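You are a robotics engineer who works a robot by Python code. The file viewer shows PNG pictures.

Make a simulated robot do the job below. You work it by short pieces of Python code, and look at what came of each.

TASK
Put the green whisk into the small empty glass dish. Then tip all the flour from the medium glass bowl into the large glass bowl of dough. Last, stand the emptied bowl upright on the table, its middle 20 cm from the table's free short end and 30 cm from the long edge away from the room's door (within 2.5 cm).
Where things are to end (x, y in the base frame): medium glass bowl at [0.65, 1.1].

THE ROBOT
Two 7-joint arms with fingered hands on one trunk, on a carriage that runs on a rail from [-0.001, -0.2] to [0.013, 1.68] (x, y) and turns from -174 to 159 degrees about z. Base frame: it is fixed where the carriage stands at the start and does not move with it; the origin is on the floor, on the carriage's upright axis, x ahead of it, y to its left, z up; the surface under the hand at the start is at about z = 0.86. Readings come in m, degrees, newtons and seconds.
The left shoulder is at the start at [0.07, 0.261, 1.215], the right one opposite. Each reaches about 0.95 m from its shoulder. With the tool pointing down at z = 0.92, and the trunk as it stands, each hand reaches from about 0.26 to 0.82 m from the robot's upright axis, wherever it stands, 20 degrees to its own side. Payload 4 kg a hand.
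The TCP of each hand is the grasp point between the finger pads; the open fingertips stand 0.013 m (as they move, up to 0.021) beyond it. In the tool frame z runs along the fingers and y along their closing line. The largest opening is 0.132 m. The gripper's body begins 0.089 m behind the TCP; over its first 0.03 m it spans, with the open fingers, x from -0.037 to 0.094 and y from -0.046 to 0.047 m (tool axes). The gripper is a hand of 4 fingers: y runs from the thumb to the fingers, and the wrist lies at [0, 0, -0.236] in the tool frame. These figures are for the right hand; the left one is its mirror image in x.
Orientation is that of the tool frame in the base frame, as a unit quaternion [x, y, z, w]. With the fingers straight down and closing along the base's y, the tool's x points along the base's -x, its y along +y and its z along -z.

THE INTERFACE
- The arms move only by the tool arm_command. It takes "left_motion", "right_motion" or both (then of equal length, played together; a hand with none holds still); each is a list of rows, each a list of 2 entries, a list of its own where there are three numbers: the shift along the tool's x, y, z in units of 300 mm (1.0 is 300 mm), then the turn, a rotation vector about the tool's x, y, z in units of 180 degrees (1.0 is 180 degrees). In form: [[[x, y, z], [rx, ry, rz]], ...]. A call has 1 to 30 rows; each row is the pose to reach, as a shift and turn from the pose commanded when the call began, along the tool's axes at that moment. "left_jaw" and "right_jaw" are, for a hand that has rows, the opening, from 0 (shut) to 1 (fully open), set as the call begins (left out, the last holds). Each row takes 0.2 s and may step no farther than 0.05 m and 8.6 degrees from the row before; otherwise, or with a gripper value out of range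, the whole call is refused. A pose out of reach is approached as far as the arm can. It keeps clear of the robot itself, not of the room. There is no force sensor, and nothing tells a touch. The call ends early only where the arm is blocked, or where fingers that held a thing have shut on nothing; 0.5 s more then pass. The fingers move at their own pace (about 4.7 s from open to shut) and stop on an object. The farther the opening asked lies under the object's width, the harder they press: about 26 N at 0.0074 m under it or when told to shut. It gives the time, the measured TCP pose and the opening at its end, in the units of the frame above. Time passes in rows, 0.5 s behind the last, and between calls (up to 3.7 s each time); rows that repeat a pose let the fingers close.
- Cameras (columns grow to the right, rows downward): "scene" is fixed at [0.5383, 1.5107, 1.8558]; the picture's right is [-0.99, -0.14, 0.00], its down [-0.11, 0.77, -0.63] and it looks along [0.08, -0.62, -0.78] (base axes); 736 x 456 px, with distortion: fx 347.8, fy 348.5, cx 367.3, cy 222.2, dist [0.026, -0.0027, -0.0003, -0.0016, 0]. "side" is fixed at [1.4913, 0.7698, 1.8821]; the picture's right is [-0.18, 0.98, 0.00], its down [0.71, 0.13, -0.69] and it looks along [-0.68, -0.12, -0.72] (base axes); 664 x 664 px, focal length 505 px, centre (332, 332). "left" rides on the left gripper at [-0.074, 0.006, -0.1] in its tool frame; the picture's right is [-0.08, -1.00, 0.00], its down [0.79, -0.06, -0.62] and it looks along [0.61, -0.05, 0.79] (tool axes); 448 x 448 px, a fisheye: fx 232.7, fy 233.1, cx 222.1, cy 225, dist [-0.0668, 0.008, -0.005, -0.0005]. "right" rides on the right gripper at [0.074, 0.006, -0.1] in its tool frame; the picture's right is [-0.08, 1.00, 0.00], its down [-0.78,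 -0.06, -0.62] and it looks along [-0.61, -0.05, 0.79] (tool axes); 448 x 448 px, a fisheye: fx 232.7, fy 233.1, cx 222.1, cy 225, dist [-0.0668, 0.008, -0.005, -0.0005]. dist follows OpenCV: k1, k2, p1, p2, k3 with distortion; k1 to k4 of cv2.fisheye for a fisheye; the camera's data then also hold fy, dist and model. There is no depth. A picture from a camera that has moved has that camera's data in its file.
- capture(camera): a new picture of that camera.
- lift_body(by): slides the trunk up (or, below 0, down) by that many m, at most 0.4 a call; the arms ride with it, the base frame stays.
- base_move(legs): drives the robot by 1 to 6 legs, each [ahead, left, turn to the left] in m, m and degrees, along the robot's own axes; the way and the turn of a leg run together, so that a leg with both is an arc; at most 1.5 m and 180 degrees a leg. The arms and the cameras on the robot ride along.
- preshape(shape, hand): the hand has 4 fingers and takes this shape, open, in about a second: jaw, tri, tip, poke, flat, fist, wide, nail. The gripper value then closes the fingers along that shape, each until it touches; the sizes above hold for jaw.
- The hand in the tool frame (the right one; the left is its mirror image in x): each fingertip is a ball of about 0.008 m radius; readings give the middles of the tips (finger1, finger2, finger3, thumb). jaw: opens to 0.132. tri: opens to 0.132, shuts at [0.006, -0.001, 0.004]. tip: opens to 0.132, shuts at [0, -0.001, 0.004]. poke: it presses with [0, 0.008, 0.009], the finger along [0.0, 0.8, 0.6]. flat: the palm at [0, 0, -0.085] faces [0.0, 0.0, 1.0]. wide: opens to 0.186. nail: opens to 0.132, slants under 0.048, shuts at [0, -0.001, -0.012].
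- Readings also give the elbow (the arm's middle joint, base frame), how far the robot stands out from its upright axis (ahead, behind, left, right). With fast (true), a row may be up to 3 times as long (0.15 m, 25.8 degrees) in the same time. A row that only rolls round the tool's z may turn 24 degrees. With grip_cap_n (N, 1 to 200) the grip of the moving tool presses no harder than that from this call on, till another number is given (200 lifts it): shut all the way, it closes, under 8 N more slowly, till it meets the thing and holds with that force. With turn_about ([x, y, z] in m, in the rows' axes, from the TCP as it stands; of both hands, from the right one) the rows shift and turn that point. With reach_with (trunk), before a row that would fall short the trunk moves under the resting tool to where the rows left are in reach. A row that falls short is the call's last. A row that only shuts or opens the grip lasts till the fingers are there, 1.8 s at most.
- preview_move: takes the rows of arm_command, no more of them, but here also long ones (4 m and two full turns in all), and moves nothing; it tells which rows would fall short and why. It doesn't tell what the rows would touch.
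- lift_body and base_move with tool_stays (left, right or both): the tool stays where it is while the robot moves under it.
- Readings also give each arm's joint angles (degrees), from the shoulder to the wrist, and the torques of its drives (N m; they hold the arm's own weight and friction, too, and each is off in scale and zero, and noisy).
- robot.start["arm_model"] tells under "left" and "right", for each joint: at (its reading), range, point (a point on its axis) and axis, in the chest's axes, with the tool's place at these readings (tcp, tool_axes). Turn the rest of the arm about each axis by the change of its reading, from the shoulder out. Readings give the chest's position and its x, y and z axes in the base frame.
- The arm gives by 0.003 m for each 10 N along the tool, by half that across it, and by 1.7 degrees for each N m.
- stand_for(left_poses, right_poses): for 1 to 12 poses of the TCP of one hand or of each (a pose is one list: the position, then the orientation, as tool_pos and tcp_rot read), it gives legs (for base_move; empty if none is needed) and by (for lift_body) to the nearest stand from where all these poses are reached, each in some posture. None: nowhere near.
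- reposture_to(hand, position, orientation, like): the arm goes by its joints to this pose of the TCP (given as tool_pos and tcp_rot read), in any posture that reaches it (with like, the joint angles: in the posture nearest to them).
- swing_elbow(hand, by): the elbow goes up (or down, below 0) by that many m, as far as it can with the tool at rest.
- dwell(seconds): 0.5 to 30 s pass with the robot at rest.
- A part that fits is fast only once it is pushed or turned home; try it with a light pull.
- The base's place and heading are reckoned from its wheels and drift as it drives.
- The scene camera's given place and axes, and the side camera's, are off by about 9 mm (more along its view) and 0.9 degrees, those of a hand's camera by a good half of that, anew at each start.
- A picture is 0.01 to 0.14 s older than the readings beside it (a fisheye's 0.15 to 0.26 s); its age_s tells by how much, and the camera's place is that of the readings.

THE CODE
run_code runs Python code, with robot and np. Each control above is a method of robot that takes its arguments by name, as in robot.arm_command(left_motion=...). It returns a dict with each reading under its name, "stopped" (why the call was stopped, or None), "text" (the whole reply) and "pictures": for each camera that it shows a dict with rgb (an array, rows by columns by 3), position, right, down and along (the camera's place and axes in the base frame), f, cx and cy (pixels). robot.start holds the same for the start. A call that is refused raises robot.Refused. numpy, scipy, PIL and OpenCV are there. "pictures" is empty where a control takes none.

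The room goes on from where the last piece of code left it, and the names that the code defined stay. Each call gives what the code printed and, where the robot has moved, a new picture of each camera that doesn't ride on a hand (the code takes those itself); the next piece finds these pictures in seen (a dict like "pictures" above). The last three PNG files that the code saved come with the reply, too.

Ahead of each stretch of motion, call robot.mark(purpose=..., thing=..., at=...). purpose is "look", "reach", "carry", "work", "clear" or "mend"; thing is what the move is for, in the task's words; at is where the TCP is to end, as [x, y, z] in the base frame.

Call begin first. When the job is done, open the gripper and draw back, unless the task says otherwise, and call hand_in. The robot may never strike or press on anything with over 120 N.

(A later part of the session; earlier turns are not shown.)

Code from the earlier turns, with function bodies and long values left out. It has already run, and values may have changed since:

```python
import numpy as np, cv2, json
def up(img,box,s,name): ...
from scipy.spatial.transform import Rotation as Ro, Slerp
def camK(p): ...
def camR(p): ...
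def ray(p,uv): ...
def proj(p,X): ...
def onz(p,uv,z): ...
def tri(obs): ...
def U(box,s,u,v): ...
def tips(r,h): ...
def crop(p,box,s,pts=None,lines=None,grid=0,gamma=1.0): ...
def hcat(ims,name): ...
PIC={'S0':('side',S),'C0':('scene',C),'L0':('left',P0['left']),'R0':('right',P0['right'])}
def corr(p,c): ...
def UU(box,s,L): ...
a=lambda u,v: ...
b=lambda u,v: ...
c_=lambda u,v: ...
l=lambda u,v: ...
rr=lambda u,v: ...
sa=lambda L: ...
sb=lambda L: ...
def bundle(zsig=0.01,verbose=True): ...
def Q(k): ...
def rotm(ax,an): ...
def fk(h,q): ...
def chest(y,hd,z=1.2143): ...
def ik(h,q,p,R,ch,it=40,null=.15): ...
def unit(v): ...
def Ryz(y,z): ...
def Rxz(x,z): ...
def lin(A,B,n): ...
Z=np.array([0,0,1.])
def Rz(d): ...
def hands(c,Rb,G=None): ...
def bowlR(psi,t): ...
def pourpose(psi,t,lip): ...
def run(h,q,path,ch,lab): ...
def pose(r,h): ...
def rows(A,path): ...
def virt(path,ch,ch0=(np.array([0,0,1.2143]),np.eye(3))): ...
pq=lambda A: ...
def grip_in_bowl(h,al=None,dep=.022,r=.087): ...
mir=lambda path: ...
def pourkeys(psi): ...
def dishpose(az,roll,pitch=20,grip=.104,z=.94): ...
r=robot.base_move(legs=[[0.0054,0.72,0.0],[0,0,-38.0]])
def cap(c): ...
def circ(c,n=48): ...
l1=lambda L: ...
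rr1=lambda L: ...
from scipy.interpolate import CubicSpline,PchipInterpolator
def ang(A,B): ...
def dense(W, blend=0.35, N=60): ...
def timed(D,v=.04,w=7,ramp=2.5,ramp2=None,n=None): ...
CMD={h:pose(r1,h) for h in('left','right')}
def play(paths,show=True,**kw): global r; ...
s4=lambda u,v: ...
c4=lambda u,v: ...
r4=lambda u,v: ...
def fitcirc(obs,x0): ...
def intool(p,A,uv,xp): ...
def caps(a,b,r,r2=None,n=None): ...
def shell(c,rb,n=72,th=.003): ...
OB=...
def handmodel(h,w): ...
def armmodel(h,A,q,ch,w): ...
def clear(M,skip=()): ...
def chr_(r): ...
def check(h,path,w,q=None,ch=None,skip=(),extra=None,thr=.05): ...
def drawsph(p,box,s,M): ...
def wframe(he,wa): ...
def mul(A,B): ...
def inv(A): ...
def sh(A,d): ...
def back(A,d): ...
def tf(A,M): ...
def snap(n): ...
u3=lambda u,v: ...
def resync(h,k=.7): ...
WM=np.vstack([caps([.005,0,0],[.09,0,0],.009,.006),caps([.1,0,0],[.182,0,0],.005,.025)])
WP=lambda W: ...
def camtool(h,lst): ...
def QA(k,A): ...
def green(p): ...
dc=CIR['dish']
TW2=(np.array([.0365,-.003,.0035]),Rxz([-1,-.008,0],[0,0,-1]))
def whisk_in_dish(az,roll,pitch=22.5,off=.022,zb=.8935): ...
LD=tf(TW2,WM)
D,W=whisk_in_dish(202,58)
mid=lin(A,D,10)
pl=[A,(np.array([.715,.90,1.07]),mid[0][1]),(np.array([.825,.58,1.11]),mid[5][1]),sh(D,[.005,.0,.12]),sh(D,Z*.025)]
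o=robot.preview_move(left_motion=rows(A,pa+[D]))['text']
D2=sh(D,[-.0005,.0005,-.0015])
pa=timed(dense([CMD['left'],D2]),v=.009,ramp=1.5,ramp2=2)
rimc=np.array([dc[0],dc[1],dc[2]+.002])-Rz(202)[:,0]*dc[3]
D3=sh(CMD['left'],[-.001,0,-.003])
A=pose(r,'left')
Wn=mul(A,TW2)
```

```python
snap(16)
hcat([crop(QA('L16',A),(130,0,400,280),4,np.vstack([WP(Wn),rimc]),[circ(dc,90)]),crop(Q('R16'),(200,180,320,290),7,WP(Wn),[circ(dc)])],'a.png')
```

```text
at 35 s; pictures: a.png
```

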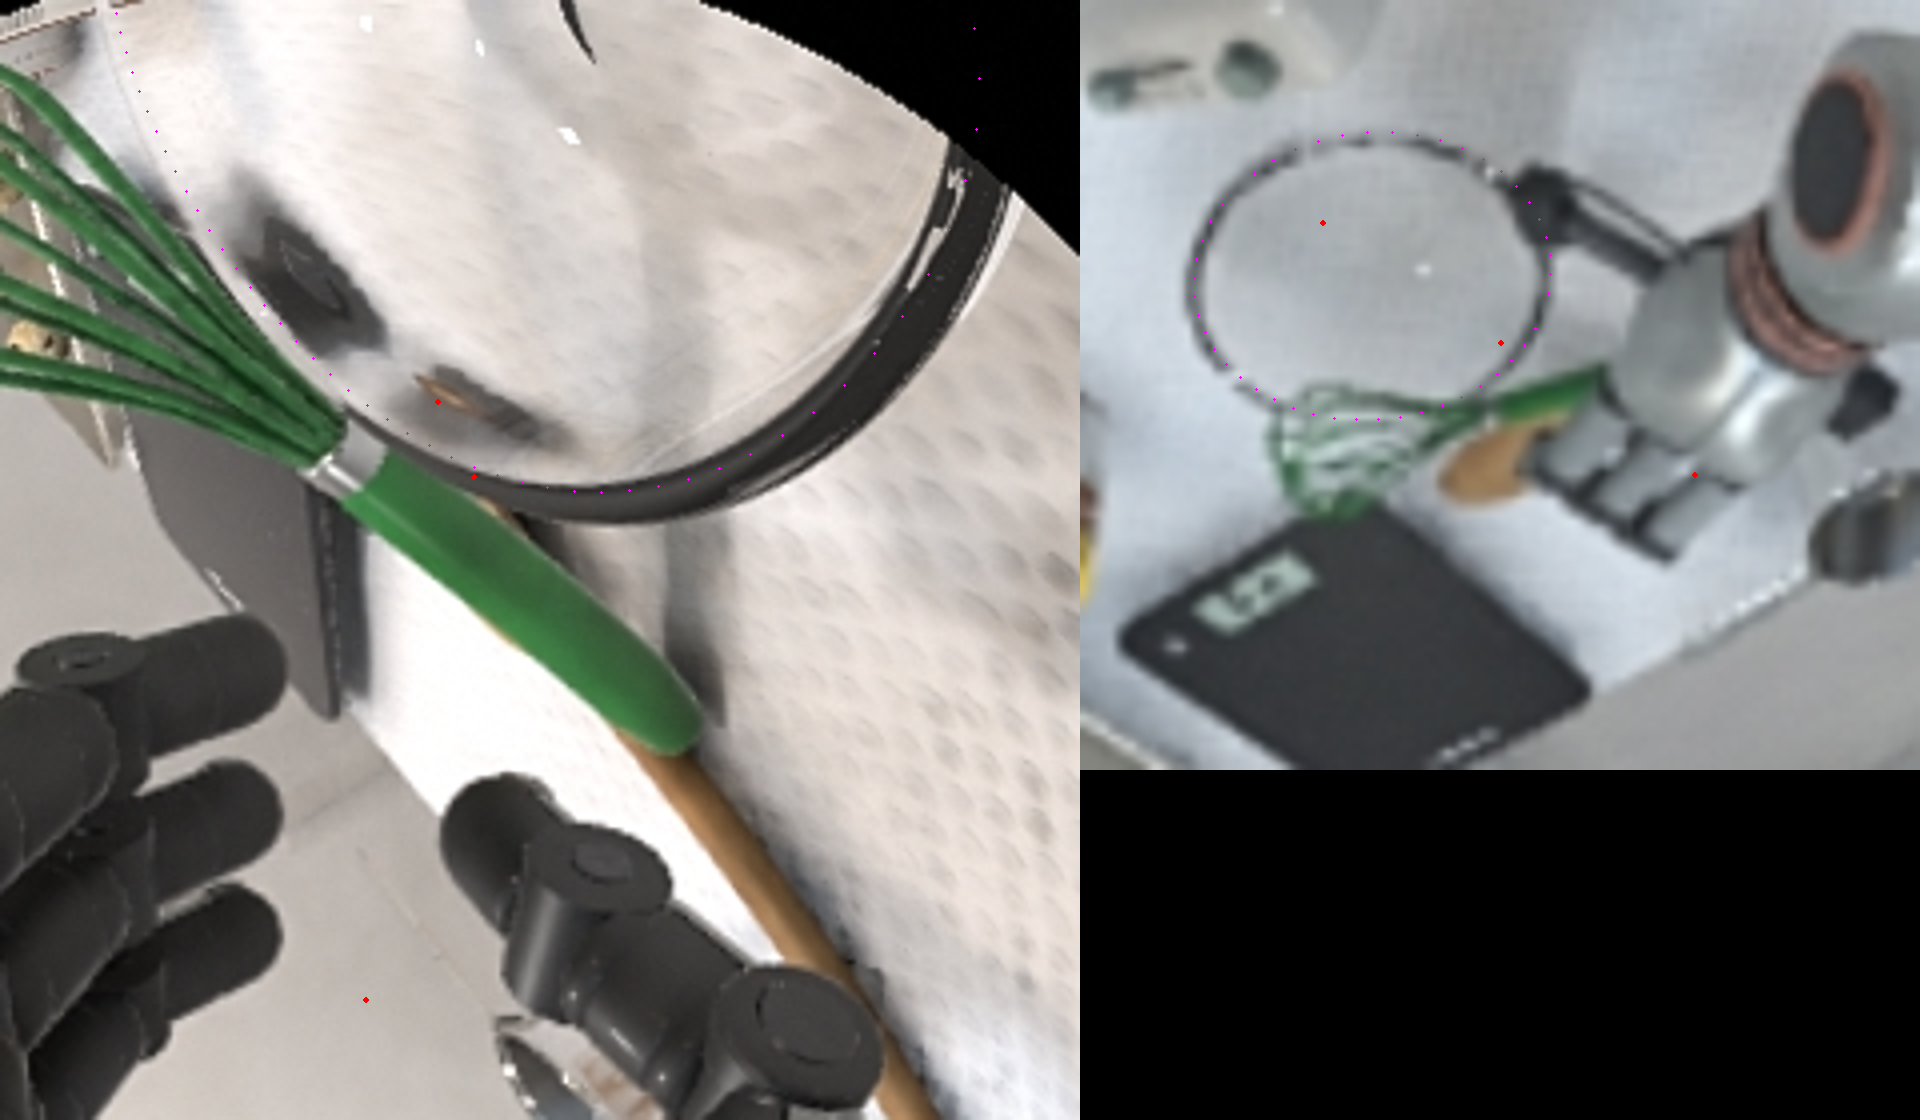

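```python
snap(17)
g9,g10=green(PIC['L16'][1]),green(PIC['L17'][1]);print((g9&g10).sum()/(g9|g10).sum())
hcat([crop(QA('L17',A),(0,0,448,300),4,None,[circ(dc,90)])],'a.png')
hcat([crop(Q('R17'),(200,180,320,290),7,None,[circ(dc)]),crop(Q('S17'),(110,300,240,430),7,None,[circ(dc)])],'b.png')
crop(Q('C17'),(315,95,405,175),11,None,[circ(dc)]).save('c.png')
```

```text
0.9691379310344828
at 35 s; pictures: a.png, b.png, c.png
```

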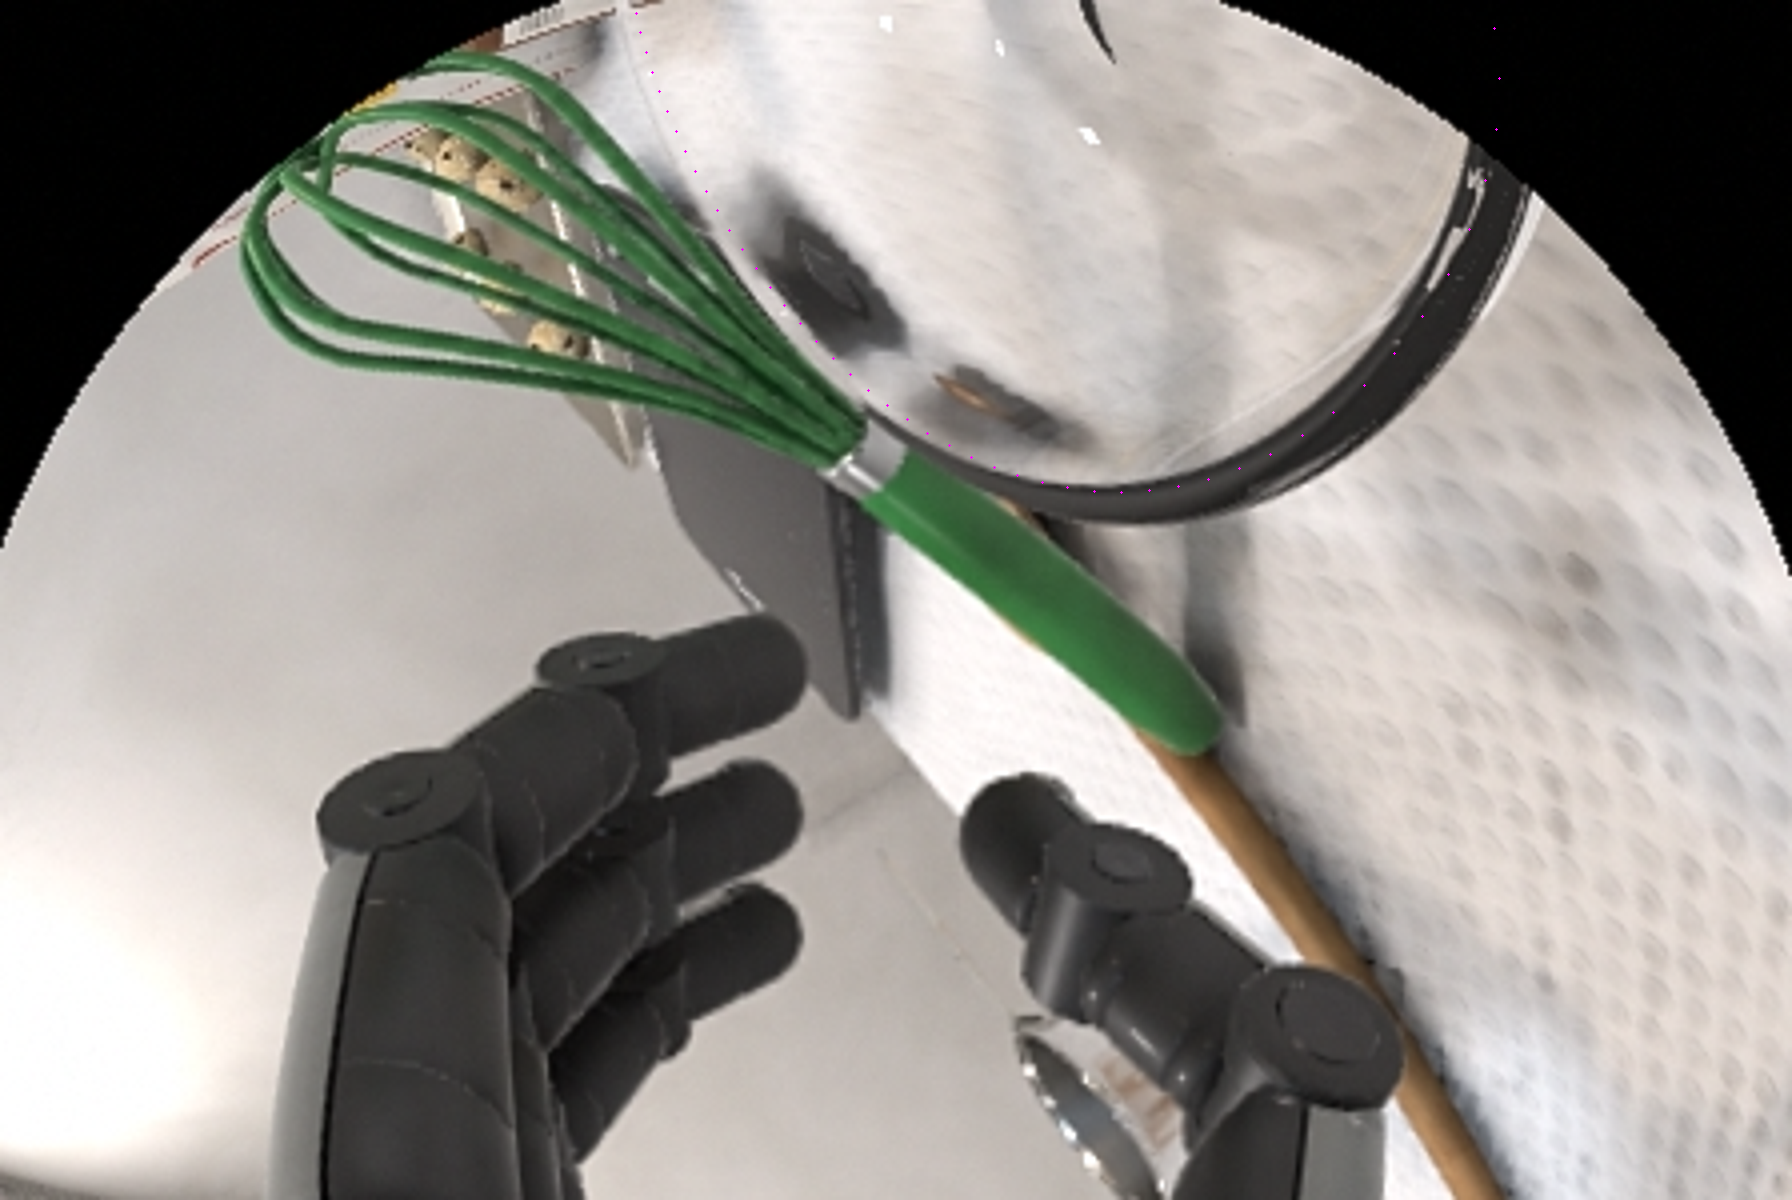

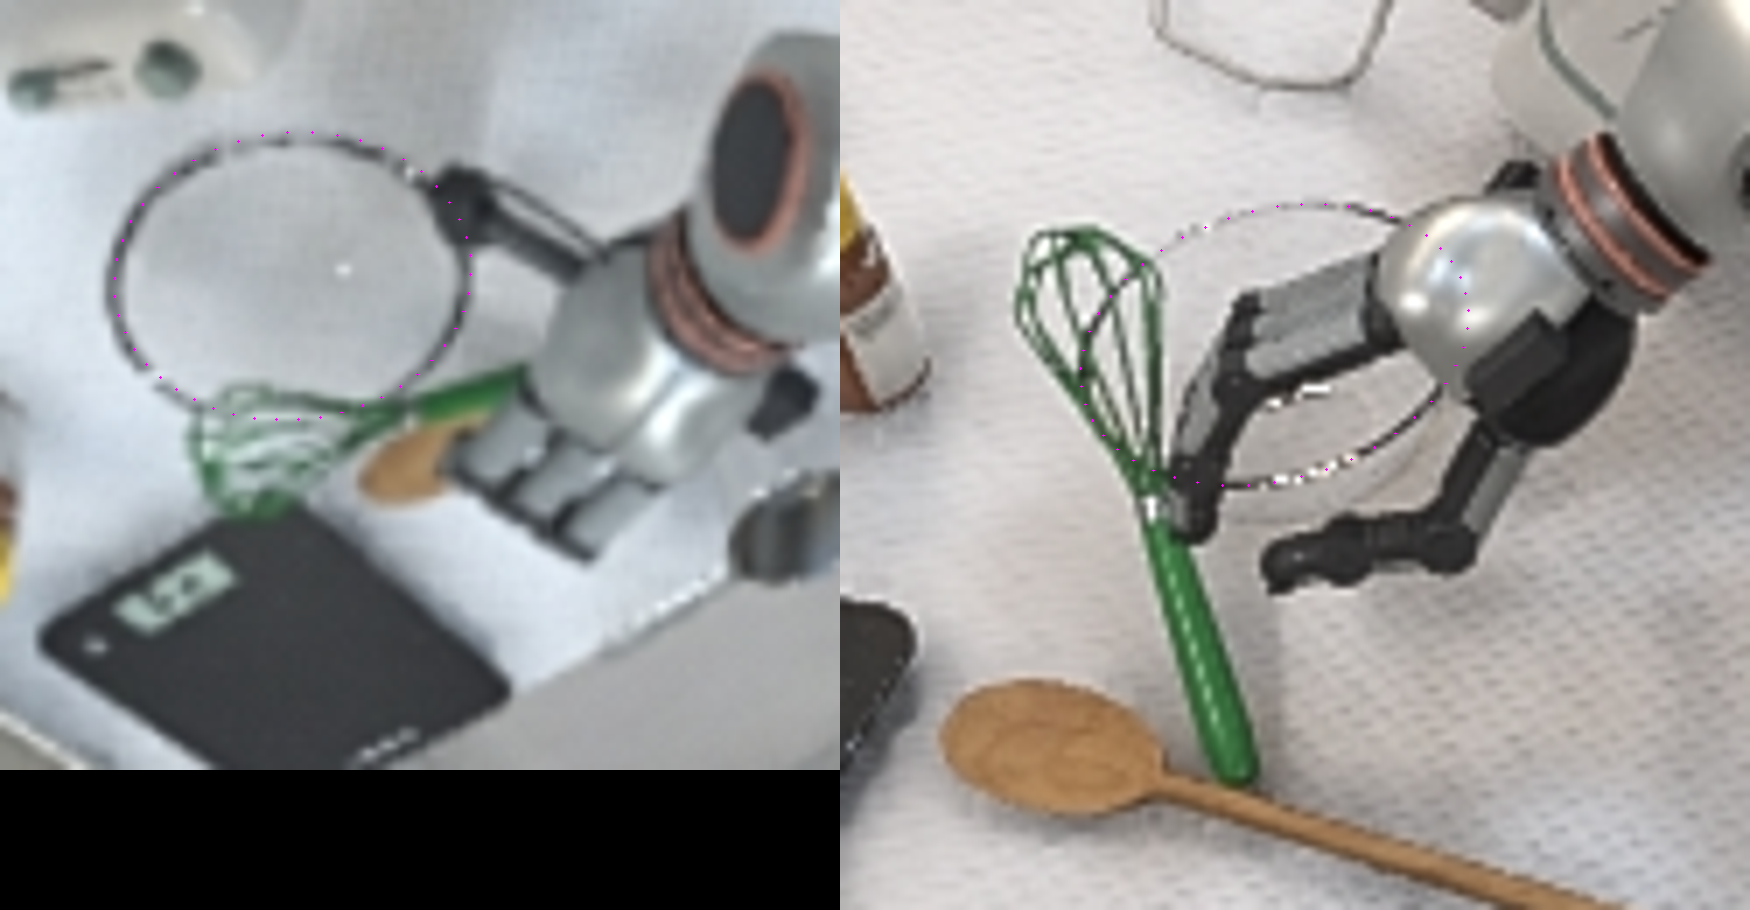

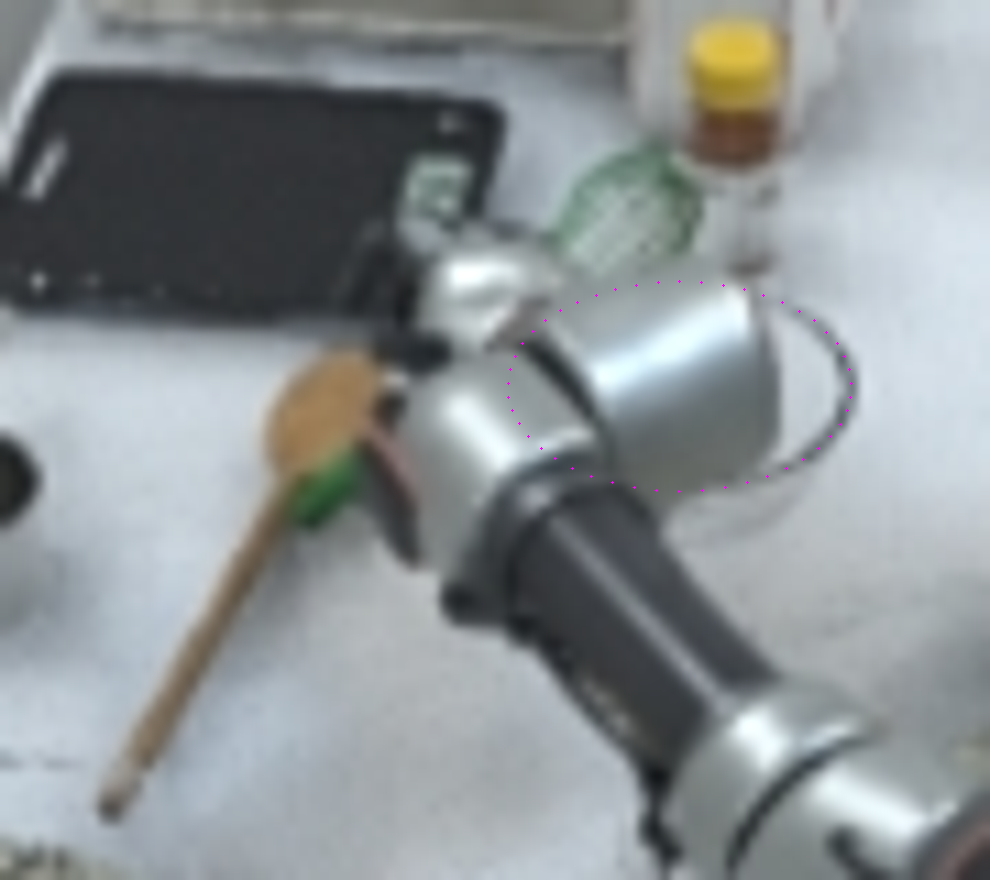

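```python
LA=QA('L17',A);RA=Q('R1');SA=Q('S17');CA=Q('C17')
l4=lambda u,v:U((0,0),4,u,v);s7=lambda u,v:U((110,300),7,u-840,v);r7=lambda u,v:U((200,180),7,u,v);c11=lambda u,v:U((315,95),11,u,v)
e=tri([(LA,l4(1195,728)),(SA,s7(1237,768)),(CA,c11(308,508))]);print(e)
f_=tri([(LA,l4(868,461)),(SA,s7(1154,507)),(RA,r7(405,409))]);print(f_)
b_=tri([(LA,l4(385,205)),(SA,s7(1088,292)),(RA,r7(250,452)),(CA,c11(640,205))]);print(b_)
e,f_,b_=e[0],f_[0],b_[0]
print(np.linalg.norm(f_-e),np.linalg.norm(b_-e),unit(f_-e),unit(b_-e))
wa=unit(b_-e);W2=wframe(b_-wa*.182,wa);az2=np.degrees(np.arctan2(wa[1],wa[0]))%360;print(az2,np.degrees(np.arcsin(wa[2])))
def headgrip(roll,lean,s=.175):
    # tool pose in whisk frame; roll>0 puts the wrist on the thumb's side, lean>0 toward the head
    R=rotm([1,0,0],np.radians(roll))@Rxz([-1,0,0],[0,0,-1])@rotm([0,1,0],np.radians(lean))
    return np.array([s,0,0])-R@np.array([0,-.001,.0025]),R
def handle_in(az,pitch=30,off=.031,ze=.8755):
    hdg=Rz(az)[:,0];p=np.radians(pitch);return wframe(np.array([dc[0],dc[1],ze])-hdg*off,hdg*np.cos(p)+Z*np.sin(p))
OB['bag']=caps([.72,-.1,.9],[.72,-.1,1.02],.085)
for by,hd in[(.55,-37.7),(.5,-37.7),(.45,-37.7)]:
  for roll,lean in[(20,12),(35,12)]:
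    print(by,hd,roll,lean);ch=chest(by,hd,1.215);Gh=headgrip(roll,lean);G3=mul(W2,Gh)
    q=ik('left',np.radians(r['left_joint angles']),*back(G3,.07),ch,it=40,null=.03)[0]
    q=check('left',[back(G3,.07),G3],.066,q,ch,thr=.06)
    G4=mul(handle_in(az2),Gh);check('left',[sh(G3,Z*.07),sh(G4,Z*.05),G4],.047,q,ch,thr=.06,extra=tf(inv(Gh),WM))
```

```text
(array([0.8614, 0.2509, 0.8709]), array([0.003 , 0.0021, 0.0022]))
(array([0.7944, 0.2045, 0.9194]), array([0.0016, 0.0036, 0.0035]))
(array([0.7343, 0.1653, 0.9673]), array([0.0044, 0.0052, 0.0055, 0.0022]))
0.094798524086403 0.1809991285772637 [-0.7068 -0.4886  0.5115] [-0.7021 -0.473   0.5323]
213.96816546986287 32.16372185066553
0.55 -37.7 20 12
left ikerr 0.0241 margin 0 [  77.    9.  -36.   21. -120.   79.  171.] {('hand', 'dish'): (0.0419, 1)}
left ikerr 0.1245 margin 0 [  54.   -7.    0.   66. -163.  103.  172.] {('load', 'dish'): (0.0027, 2), ('hand', 'mixer'): (0.025, 2), ('arm', 'mixer'): (-0.0524, 2), ('load', 'table'): (0.01, 2), ('hand', 'dish'): (0.0422, 2), ('arm', 'big'): (-0.0145, 2)}
0.55 -37.7 35 12
left ikerr 0.0034 margin 0 [  56.   -0.    9.   57. -160.   86.  172.] {('arm', 'mixer'): (-0.0132, 1), ('arm', 'big'): (0.0118, 0), ('hand', 'dish'): (0.041, 1)}
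left ikerr 0.0702 margin 0 [  42.  -12.    5.   84. -164.   96.  172.] {('arm', 'mixer'): (-0.051, 2), ('arm', 'big'): (-0.0593, 2), ('load', 'dish'): (0.0027, 2), ('hand', 'mixer'): (0.0164, 2), ('arm', 'table'): (0.0277, 2), ('hand', 'dish'): (0.0453, 2), ('load', 'table'): (0.01, 2)}
0.5 -37.7 20 12
left ikerr 0.0263 margin 0 [  66.   13.  -17.   42. -135.   91.  172.] {('arm', 'mixer'): (0.0223, 1), ('hand', 'dish'): (0.0419, 1)}
left ikerr 0.0373 margin 0 [  48.   -7.    6.   78. -164.  111.  172.] {('arm', 'mixer'): (-0.0667, 2), ('load', 'dish'): (0.0027, 2), ('hand', 'mixer'): (0.025, 2), ('arm', 'big'): (-0.0515, 2), ('load', 'table'): (0.01, 2), ('hand', 'dish'): (0.0422, 2), ('arm', 'table'): (0.0521, 2)}
0.5 -37.7 35 12
left ikerr 0.0022 margin 0 [  50.    3.   10.   67. -157.   92.  171.] {('arm', 'mixer'): (-0.0312, 1), ('arm', 'big'): (-0.0059, 1), ('hand', 'dish'): (0.041, 1)}
left ikerr 0.0539 margin 0 [  38.  -10.    8.   92. -164.  101.  172.] {('arm', 'mixer'): (-0.0572, 2), ('arm', 'big'): (-0.0595, 2), ('load', 'dish'): (0.0027, 2), ('hand', 'mixer'): (0.0164, 2), ('arm', 'table'): (0.0071, 2), ('hand', 'dish'): (0.0453, 2), ('load', 'table'): (0.01, 2)}
0.45 -37.7 20 12
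left ikerr 0.0220 margin 0 [  59.   16.   -9.   54. -138.   98.  172.] {('arm', 'mixer'): (-0.0107, 1), ('hand', 'dish'): (0.0419, 1), ('arm', 'big'): (0.053, 1)}
left ikerr 0.0506 margin 0 [  44.   -5.    8.   87. -164.  115.  172.] {('arm', 'mixer'): (-0.0675, 2), ('load', 'dish'): (0.0027, 2), ('hand', 'mixer'): (0.025, 2), ('arm', 'table'): (0.03, 2), ('arm', 'big'): (-0.0665, 2), ('load', 'table'): (0.01, 2), ('hand', 'dish'): (0.0422, 2)}
0.45 -37.7 35 12
left ikerr 0.0019 margin 0 [  46.    6.   12.   74. -153.   97.  171.] {('arm', 'table'): (0.0426, 1), ('arm', 'mixer'): (-0.0435, 1), ('arm', 'big'): (-0.0208, 1), ('hand', 'dish'): (0.041, 1)}
left ikerr 0.0338 margin 0 [  35.   -8.   11.  100. -164.  107.  172.] {('arm', 'mixer'): (-0.0564, 0), ('arm', 'big'): (-0.0478, 2), ('load', 'dish'): (0.0027, 2), ('hand', 'mixer'): (0.0164, 2), ('arm', 'table'): (-0.0095, 2), ('hand', 'dish'): (0.0453, 2), ('load', 'table'): (0.01, 2)}
at 35 s; pictures: none, as the robot has not moved
```

```python
def evalp(h,q,A,ch,w,skip=()):
    q,e,m,P=ik(h,q,*A,ch,it=30,null=.05);c=min(min(clear(M,skip).values()) for M in armmodel(h,A,q,ch,w));return q,e,m,c
flipz=(np.zeros(3),Rz(180))
for opt,q0 in[('A',[70,15,-70,40,-100,70,0]),('Bflip',[70,15,-70,40,70,-70,0])]:
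 for by,hd in[(.55,-37.7),(.48,-37.7)]:
  for roll,lean in[(10,20),(25,15)]:
    ch=chest(by,hd,1.215);Gh=headgrip(roll,lean)
    if opt=='A': Gh=mul(Gh,flipz)
    G3=mul(W2,Gh);q,e1,m1,c1=evalp('left',np.radians(q0),G3,ch,.066)
    s='%s %.2f %d %d | %.3f %.0f %.3f %s'%(opt,by,roll,lean,e1,m1,c1,np.degrees(q).round())
    for az,rl in[(214,-10),(230,-25)]:
        G4=mul(mul(handle_in(az),(np.zeros(3),rotm([1,0,0],np.radians(rl-roll+10)))),Gh);q2,e,m,c=evalp('left',q,G4,ch,.066)
        s+='\n      az%d %.3f %.0f %.3f %s'%(az,e,m,c,np.degrees(q2).round())
    print(s)
```

```text
A 0.55 10 20 | 0.162 0 0.044 [ 90.  -7. -65.   2. -99.  80. -25.]
      az214 0.000 18 0.032 [ 85.  -0. -73.  20. -98.  91.   1.]
      az230 0.368 -0 0.038 [ 102.  -23.  -62.    2. -108.   90.  -30.]
A 0.55 25 15 | 0.000 32 0.038 [ 79.  18. -67.  34. -95.  69.   3.]
      az214 0.000 16 0.033 [ 85.   1. -74.  18. -91.  90.  -1.]
      az230 0.374 -0 0.038 [ 98. -23. -70.   2. -98.  95. -36.]
A 0.48 10 20 | 0.000 27 0.044 [ 83.  18. -71.  29. -94.  84.  -5.]
      az214 0.000 25 0.032 [ 83.  17. -79.  49. -91.  90.  13.]
      az230 0.138 0 0.038 [ 89. -13. -74.   2. -97.  99. -12.]
A 0.48 25 15 | 0.000 45 0.038 [ 75.  31. -66.  52. -95.  70.   8.]
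      az214 0.000 25 0.033 [ 82.  18. -77.  48. -88.  90.  10.]
      az230 0.134 0 0.038 [ 89. -11. -74.   2. -93. 100. -13.]
Bflip 0.55 10 20 | 0.009 27 0.040 [ 87.   4. -79.  29.  89. -81.  10.]
      az214 0.000 26 0.040 [ 86.   4. -82.  51.  91. -89.  28.]
      az230 0.048 17 0.035 [ 87.  -5. -77.  29.  90. -98.  26.]
Bflip 0.55 25 15 | 0.000 41 0.045 [ 74.  19. -62.  61.  72. -74.  28.]
      az214 0.000 23 0.041 [ 81.   4. -70.  49.  85. -92.  25.]
      az230 0.046 13 0.035 [ 87. -10. -73.  15.  90. -97.  18.]
Bflip 0.48 10 20 | 0.000 27 0.040 [ 78.  20. -66.  57.  79. -88.  20.]
      az214 0.000 21 0.040 [ 79.  19. -73.  75.  85. -94.  36.]
      az230 0.002 14 0.035 [  87.   -6.  -76.   19.   90. -101.   18.]
Bflip 0.48 25 15 | 0.000 39 0.045 [ 70.  30. -61.  77.  73. -76.  32.]
      az214 0.000 22 0.041 [ 78.  20. -71.  74.  87. -93.  34.]
      az230 0.002 14 0.035 [  86.   -4.  -71.   21.   90. -101.   18.]
at 35 s; pictures: none, as the robot has not moved
```

```python
resync('left',.8)
OB['whisk']=tf(W2,WM)
ch=chr_(r);Gh=headgrip(22,15);G3=mul(W2,Gh);pre3=back(G3,.085);DY=.175
T3=sh(pre3,[.0013,DY,0])
qf=ik('left',np.radians([76,19,-62,61,72,-76,28]),*T3,ch,it=30,null=.02)[0];print(T3[0],np.degrees(qf).round())
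A=CMD['left'];U1=sh(A,[.012,.06,.125])
pa=timed(dense([A,sh(A,[.005,.025,.03]),U1],blend=.5),v=.04,ramp=2)
q=check('left',pa,.022,thr=.08)
MR=np.vstack(armmodel('right',pose(r,'right'),np.radians(r['right_joint angles']),ch,.13))
def jpath(h,q0,q1,ch,w,other=None):
    for t in np.linspace(0,1,11):
        qq=q0+(q1-q0)*t;p,R,_,_=fk(h,qq);B=(ch[0]+ch[1]@p,ch[1]@R);M=np.vstack(armmodel(h,B,qq,ch,w));c=clear(M);k=min(c,key=c.get)
        d=(np.linalg.norm(M[:,None,:3]-other[None,:,:3],axis=2)-M[:,3:]-other[None,:,3]).min() if other is not None else 0
        print('%.1f'%t,B[0].round(3),k,round(c[k],3),round(d,3))
jpath('left',q,qf,ch,.022,MR)
for dy in np.linspace(0,DY,5):
    c=clear(np.vstack(armmodel('left',T3,qf,ch,.022))-[0,dy,0,0]);k=min(c,key=c.get);print(dy,k,c[k])
```

```text
[0.7422 0.3818 1.0422] [ 79.  24. -60.  67.  77. -83.  29.]
left ikerr 0.0000 margin 14 [  70.   23.  -45.   56. -131.   47.  158.] {('hand', 'table'): (0.0732, 0), ('hand', 'big'): (0.0668, 0), ('hand', 'dish'): (0.0385, 0), ('hand', 'whisk'): (0.0379, 0), ('arm', 'big'): (0.052, 0), ('arm', 'med'): (0.0738, 0)}
0.0 [0.824 0.314 1.076] med 0.105 0.184
0.1 [0.781 0.273 1.161] med 0.11 0.163
0.2 [0.763 0.266 1.252] med 0.114 0.151
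0.3 [0.777 0.285 1.327] med 0.119 0.147
0.4 [0.817 0.317 1.369] med 0.123 0.158
0.5 [0.869 0.348 1.367] med 0.128 0.169
0.6 [0.911 0.368 1.323] med 0.133 0.172
0.7 [0.925 0.374 1.249] med 0.137 0.159
0.8 [0.9   0.372 1.164] med 0.142 0.146
0.9 [0.835 0.372 1.09 ] med 0.147 0.133
1.0 [0.742 0.382 1.042] big 0.092 0.122
0.0 big 0.0924119978608118
0.04375 big 0.11009603937167155
0.0875 whisk 0.09768522099684701
0.13124999999999998 whisk 0.06807822567669913
0.175 whisk 0.05026221034237278
at 35 s; pictures: none, as the robot has not moved
```

```python
q0=np.radians(r['left_joint angles']);qd0=np.degrees(q0);qfd=np.degrees(qf)
def fkw(h,qq,ch): p,R,_,_=fk(h,qq);return (ch[0]+ch[1]@p,ch[1]@R)
off=mul(inv(fkw('left',q0,ch)),CMD['left'])
G4=mul(mul(handle_in(214),(np.zeros(3),rotm([1,0,0],np.radians(-20)))),Gh)
def mk(K,ts):
    sp=PchipInterpolator(ts,np.radians(K));Dn=[mul(fkw('left',sp(t),ch),off) for t in np.linspace(0,1,200)];dd=T3[0]-Dn[-1][0]
    return [(p+dd*t,R) for (p,R),t in zip(Dn,np.linspace(0,1,200))],sp
for j5a in(-129,-115,-100):
    arm=lambda t:list(qd0[:4]+(qfd[:4]-qd0[:4])*t)
    K=[qd0,arm(.3)+[j5a,0,qd0[6]-(j5a+129)],arm(.5)+[j5a+15,-22,qd0[6]-(j5a+144)],arm(.8)+[10,-35,50],qfd]
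    Dn,sp=mk(K,[0,.18,.35,.7,1]);pa=timed(Dn,v=.045,w=8.3,ramp=2)
    o=robot.preview_move(left_motion=rows(CMD['left'],pa[:28]+[T3,sh(G4,[0,DY,0])]))['text'].split('\nleft fing')[0]
    print(j5a,len(pa),o);print(np.array([p for p,_ in pa[::3]]).round(2).tolist())
```

```text
-129 27 every row is in reach
[[0.82, 0.25, 0.97], [0.82, 0.23, 1.09], [0.79, 0.23, 1.21], [0.78, 0.27, 1.33], [0.86, 0.33, 1.36], [0.91, 0.34, 1.29], [0.9, 0.33, 1.21], [0.85, 0.34, 1.12], [0.77, 0.37, 1.06]]
-115 26 every row is in reach
[[0.81, 0.25, 0.97], [0.82, 0.23, 1.09], [0.8, 0.24, 1.22], [0.8, 0.29, 1.34], [0.88, 0.34, 1.34], [0.91, 0.34, 1.27], [0.89, 0.33, 1.18], [0.83, 0.35, 1.09], [0.75, 0.38, 1.05]]
-100 25 every row is in reach
[[0.81, 0.25, 0.97], [0.81, 0.22, 1.09], [0.81, 0.24, 1.22], [0.83, 0.3, 1.34], [0.89, 0.34, 1.32], [0.91, 0.33, 1.24], [0.87, 0.34, 1.15], [0.8, 0.36, 1.07], [0.74, 0.38, 1.04]]
at 35 s; pictures: scene, side
```

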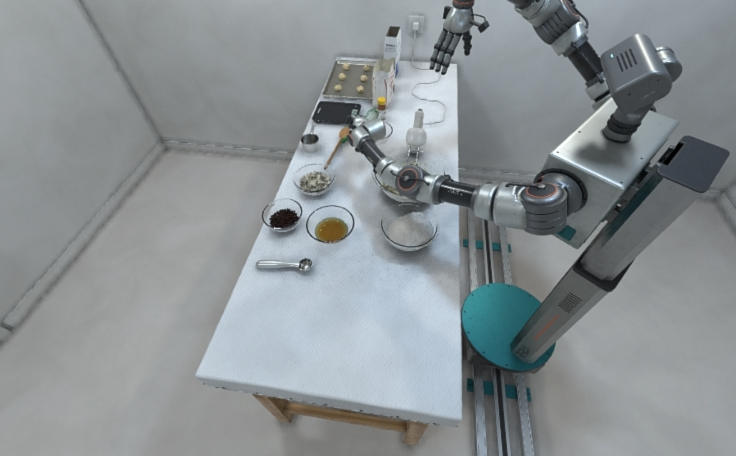

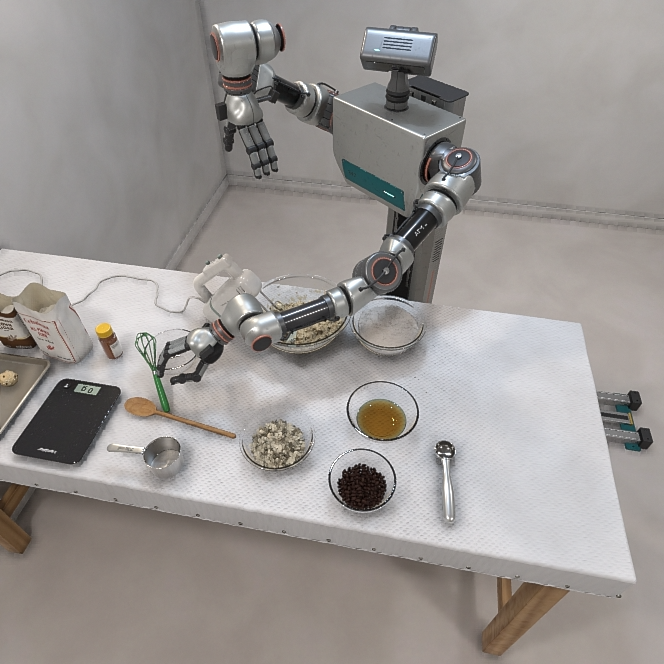

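```python
res=[]
for j1,j3,ov in[(66,-66,16),(68,-72,14),(66,-60,16)]:
    K=[qd0,[j1+1,19,(j3-48)/2,47,-112,6,135],[j1,22,j3,54,-80,-ov,112],[j1+3,23,j3,60,15,-34,45],qfd]
    Dn,sp=mk(K,[0,.18,.38,.7,1]);pa=timed(Dn,v=.04,w=8.3,ramp=2)
    o=robot.preview_move(left_motion=rows(CMD['left'],pa[:28]+[T3,sh(G4,[0,DY,0])]))['text'].split('\nleft fing')[0]
    print(j1,j3,len(pa),o);print(np.array([p for p,_ in pa[::2]]).round(2).tolist())
    best={}
    for t in np.linspace(0,1,25):
        qq=sp(t);c=clear(np.vstack(armmodel('left',fkw('left',qq,ch),qq,ch,.022+.044*min(1,t*3))))
        for k,v in c.items(): best[k]=min(best.get(k,9),round(v,3))
    print({k:float(v) for k,v in best.items() if v<.08});res.append(pa)
    check('left',pa,.05,thr=.06)
print(robot.preview_move(left_motion=rows(CMD['left'],[U1,T3,sh(G4,[0,DY,0])]))['text'].split('\nleft fing')[0])
```

```text
66 -66 20 every row is in reach
[[0.82, 0.25, 0.96], [0.82, 0.25, 1.04], [0.79, 0.25, 1.1], [0.81, 0.28, 1.15], [0.88, 0.32, 1.15], [0.9, 0.34, 1.1], [0.89, 0.34, 1.05], [0.86, 0.35, 1.03], [0.81, 0.36, 1.02], [0.75, 0.38, 1.04]]
{'table': 0.064, 'mixer': 0.075, 'big': 0.047, 'med': 0.07, 'dish': 0.029, 'whisk': 0.026}
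left ikerr 0.0000 margin 23 [ 83.  26. -68.  68.  83. -79.  30.] {('hand', 'dish'): (0.0476, 0), ('hand', 'whisk'): (0.036, 0), ('arm', 'big'): (-0.0096, 6), ('arm', 'med'): (0.0126, 6)}
68 -72 20 every row is in reach
[[0.82, 0.25, 0.96], [0.82, 0.25, 1.04], [0.78, 0.24, 1.1], [0.8, 0.27, 1.14], [0.86, 0.3, 1.13], [0.89, 0.32, 1.09], [0.88, 0.34, 1.04], [0.86, 0.35, 1.02], [0.81, 0.36, 1.02], [0.75, 0.38, 1.04]]
{'table': 0.064, 'mixer': 0.062, 'big': 0.041, 'med': 0.072, 'dish': 0.029, 'whisk': 0.026}
left ikerr 0.0000 margin 23 [ 86.  27. -74.  68.  88. -76.  30.] {('hand', 'dish'): (0.0473, 0), ('hand', 'whisk'): (0.0357, 0), ('arm', 'big'): (0.0086, 6), ('arm', 'med'): (0.0295, 6)}
66 -60 21 every row is in reach
[[0.82, 0.25, 0.96], [0.82, 0.25, 1.04], [0.81, 0.26, 1.12], [0.82, 0.29, 1.18], [0.88, 0.33, 1.2], [0.92, 0.35, 1.15], [0.91, 0.35, 1.1], [0.89, 0.35, 1.07], [0.84, 0.35, 1.04], [0.77, 0.37, 1.04], [0.74, 0.38, 1.04]]
{'table': 0.064, 'mixer': 0.076, 'big': 0.048, 'med': 0.072, 'dish': 0.029, 'whisk': 0.026}
left ikerr 0.0000 margin 23 [ 82.  25. -66.  68.  82. -80.  30.] {('hand', 'dish'): (0.0479, 0), ('hand', 'whisk'): (0.0366, 0), ('arm', 'big'): (0.0091, 7), ('arm', 'med'): (0.0303, 7)}
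every row is in reach
at 35 s; pictures: scene, side
```

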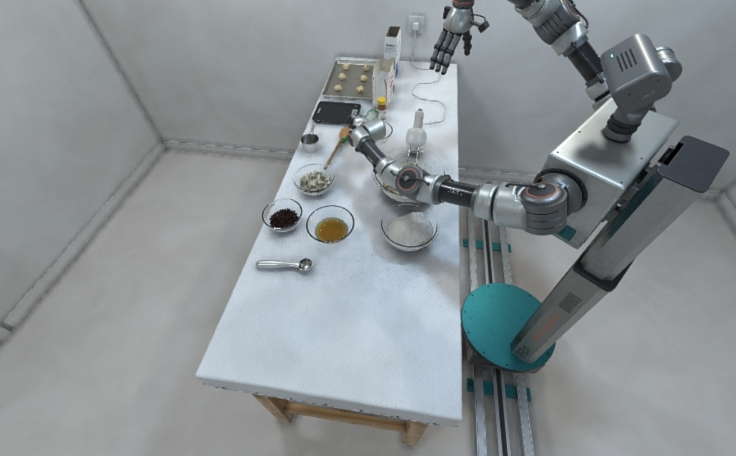

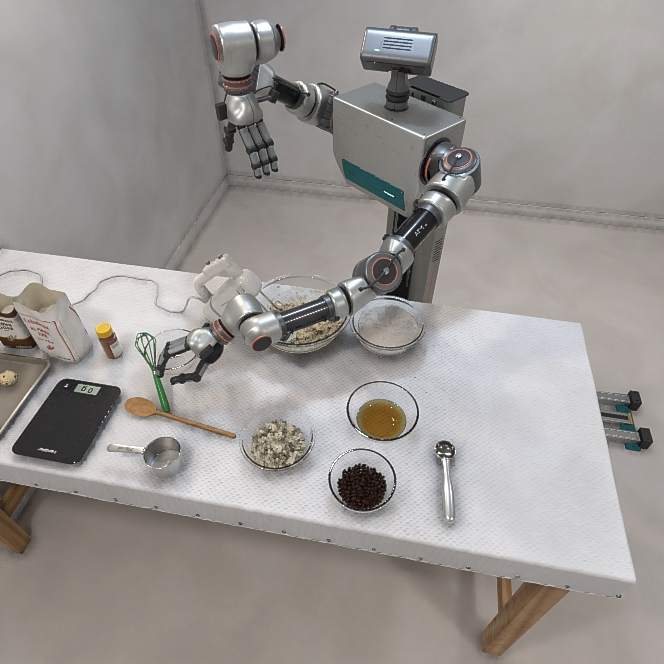

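```python
def dev(q0,q1):
    P=np.array([fkw('left',q0+(q1-q0)*t,ch)[0] for t in np.linspace(0,1,30)]);d=P[-1]-P[0];t=np.clip((P-P[0])@d/(d@d),0,1)
    return np.linalg.norm(P-P[0]-np.outer(t,d),axis=1).max(),P[:,2].max(),P[:,2].min()
A=CMD['left'];axp=unit(np.cross(A[1][:,2],Z))
for up_,dz in[(15,.13),(25,.18)]:
    U1=(A[0]+[.005,.02,dz],rotm(axp,np.radians(up_))@A[1])
    q1=check('left',lin(A,U1,6),.04,thr=.06)
    for rl,hgt in[(22,.085),(35,.12),(45,.14)]:
        T=sh(mul(W2,headgrip(rl,15)),[.01,DY+.035,hgt]);qq=ik('left',qf,*T,ch,it=20,null=.02)[0]
        print('   ',rl,T[0],np.degrees(qq).round(),dev(q1,qq))
```

```text
left ikerr 0.0000 margin 14 [  62.   16.  -34.   56. -142.   32.  156.] {('hand', 'dish'): (0.0498, 0), ('hand', 'whisk'): (0.0433, 0), ('arm', 'big'): (0.0527, 0)}
    22 [0.7499 0.379  1.0511] [ 81.  23. -61.  64.  78. -84.  27.] (np.float64(0.28550895204451987), np.float64(1.3546805562669597), np.float64(1.0510847943253299))
    35 [0.7496 0.3795 1.086 ] [ 77.  30. -59.  81.  70. -76.  41.] (np.float64(0.30067517898666685), np.float64(1.3788305757677666), np.float64(1.081396557314111))
    45 [0.7493 0.3798 1.1059] [ 74.  33. -59.  90.  61. -70.  51.] (np.float64(0.28619446978564905), np.float64(1.3860128206631313), np.float64(1.081396557314111))
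left ikerr 0.0000 margin 13 [  59.   14.  -26.   59. -144.   26.  150.] {('hand', 'dish'): (0.054, 0), ('hand', 'whisk'): (0.0491, 0), ('arm', 'big'): (0.0434, 5), ('arm', 'med'): (0.0583, 5)}
    22 [0.7499 0.379  1.0511] [ 81.  23. -61.  64.  78. -84.  27.] (np.float64(0.2532788186739704), np.float64(1.3672622391789058), np.float64(1.0510847943253299))
    35 [0.7496 0.3795 1.086 ] [ 77.  30. -59.  81.  70. -76.  41.] (np.float64(0.2799803047976099), np.float64(1.3931338115393352), np.float64(1.0860323882135323))
    45 [0.7493 0.3798 1.1059] [ 74.  33. -59.  90.  61. -70.  51.] (np.float64(0.28738436115714644), np.float64(1.4014815771374929), np.float64(1.105916381221063))
at 35 s; pictures: none, as the robot has not moved
```

```python
U1=(A[0]+[.005,.02,.16],rotm(axp,np.radians(18))@A[1])
pa=timed(dense([A,sh(A,[.004,.018,.04]),U1],blend=.5),v=.04,ramp=2)
check('left',pa,.04,thr=.06)
robot.mark(purpose='mend',thing='green whisk',at=G3[0].tolist())
play({'left':pa},left_jaw=0.53)
try:
    r=robot.reposture_to(hand='left',position=(T3[0]+[0,0,.01]).tolist(),orientation=Ro.from_matrix(T3[1]).as_quat().tolist(),like=np.degrees(qf).tolist())
    print(r['text']);CMD['left']=(T3[0]+[0,0,.01],T3[1])
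except robot.Refused as ex: print('refused',ex)
```

```text
left ikerr 0.0000 margin 11 [  63.   17.  -33.   58. -143.   31.  157.] {('hand', 'dish'): (0.0474, 0), ('hand', 'whisk'): (0.0385, 0), ('arm', 'big'): (0.0541, 0)}
left n 6 pos [0.8169 0.2756 1.1115] err [-0.0006  0.0012  0.0001] 0.21 grip 0.0698 q [62.6, 16.8, -33.0, 58.3, -143.1, 31.4, 156.6] elbow [0.5395, 0.7552, 1.0688] tau [26.79, 0.65, 5.66, 6.93, 0.77, -0.96, 0.05]
t 36.8 stopped None chest [0.0059, 0.7206, 1.2145] ["left joints allow a turn about the tool's z of"]
time_s: 41.6
left_tool_pos: [0.7419, 0.3806, 1.0529]
left_tcp_rot: [0.906, 0.356, -0.089, 0.21]
left_grip_width: 0.07
left_shape: jaw
left_fingertips: [[-0.0232, 0.0434, 0.0052], [0.0006, 0.0432, 0.0046], [0.0229, 0.044, 0.0044], [0.0005, -0.0448, 0.0043]]
left_joint angles: [80.9, 24.0, -61.6, 66.9, 79.0, -83.4, 29.2]
left_joint torques: [27.09, 0.22, 7.12, 2.97, -0.72, 0.48, -0.01]
left_elbow: [0.5725, 0.7711, 1.1737]
right_tool_pos: [0.4474, 0.38, 1.3257]
right_tcp_rot: [0.324, 0.946, 0.0, 0.0]
right_grip_width: 0.1319
right_shape: jaw
right_fingertips: [[0.0229, 0.0738, 0.0057], [0.0002, 0.0741, 0.0056], [-0.023, 0.0741, 0.006], [0.0002, -0.0751, 0.0038]]
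right_joint angles: [120.2, 3.9, -74.8, 68.5, 114.2, -115.1, -15.8]
right_joint torques: [26.72, 3.11, 5.4, -1.69, -0.58, 0.04, 0.1]
right_elbow: [0.1573, 0.2801, 1.4089]
trunk travel left (down, up): [-0.692, 0.248]
robot x, y, heading: [0.0062, 0.7209, -37.8]
stands out: [0.856, 0.804, 1.004, 0.974]
chest position: [0.0059, 0.7205, 1.2155]
chest axes: [[0.7916, -0.611, 0.0], [0.611, 0.7916, 0.0], [0.0, 0.0, 1.0]]
at 42 s; pictures: scene, side
```

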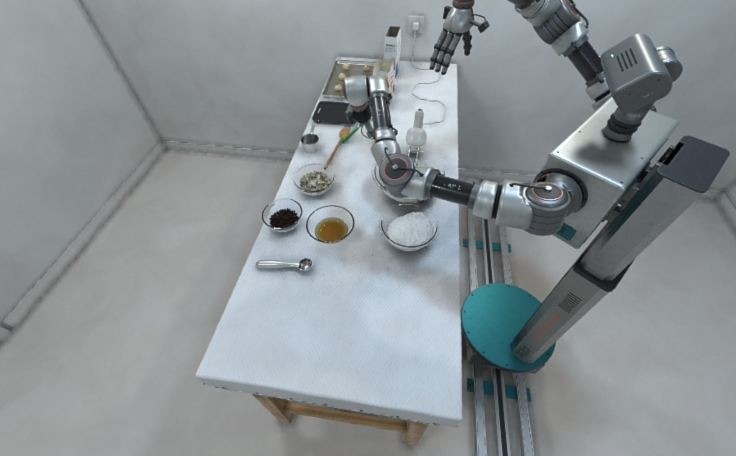

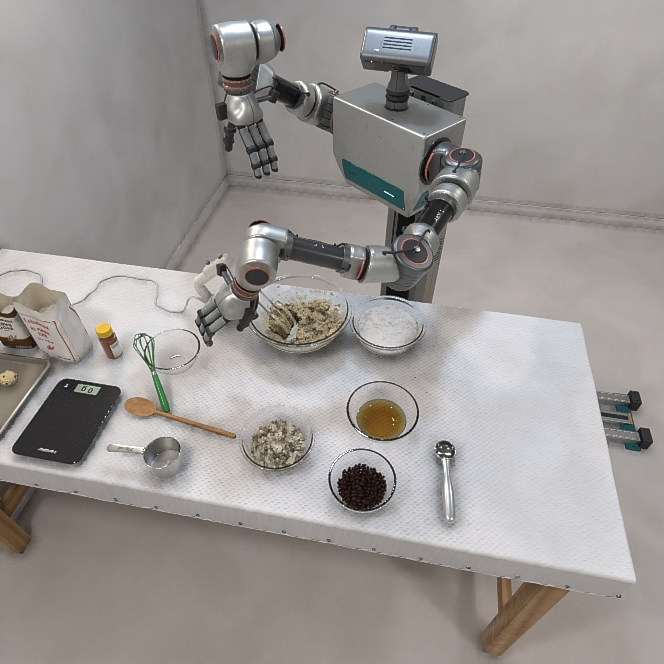

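```python
ch=chr_(r);qq=np.radians(r['left_joint angles'])
for dy in np.linspace(0,DY,5):
    c=clear(np.vstack(armmodel('left',pose(r,'left'),qq,ch,.07))-[0,dy,0,0]);k=min(c,key=c.get);print(dy,k,c[k]);assert c[k]>.03
def slide(dy):
    global r
    ch=chr_(r);d=ch[1].T@np.array([.00745*dy,dy,0]);r=robot.base_move(legs=[[float(d[0]),float(d[1]),0.]])
    for h in CMD: CMD[h]=pose(r,h)
    print(r['stopped'],r['robot x, y, heading'],r['chest position'],r['left_tool_pos'],r['right_tool_pos'])
robot.mark(purpose='mend',thing='green whisk',at=G3[0].tolist())
slide(-DY)
snap(18);A=pose(r,'left')
hcat([crop(QA('L18',A),(0,0,448,448),2,WP(W2),[circ(dc,90)]),crop(Q('S18'),(110,300,240,430),7,WP(W2),[circ(dc)])],'a.png')
hcat([crop(Q('R18'),(200,100,400,300),5,WP(W2),[circ(dc)]),crop(Q('C18'),(315,95,405,175),10,WP(W2),[circ(dc)])],'b.png')
```

```text
0.0 big 0.08033412570784912
0.04375 big 0.09766576773073837
0.0875 whisk 0.10021048947737515
0.13124999999999998 whisk 0.07820561071586926
0.175 whisk 0.06490380188688524
None [0.0034, 0.5418, -37.3] [0.0039, 0.5431, 1.2143] [0.7416, 0.2069, 1.052] [0.4496, 0.2048, 1.3253]
at 44 s; pictures: scene, side, a.png, b.png
```

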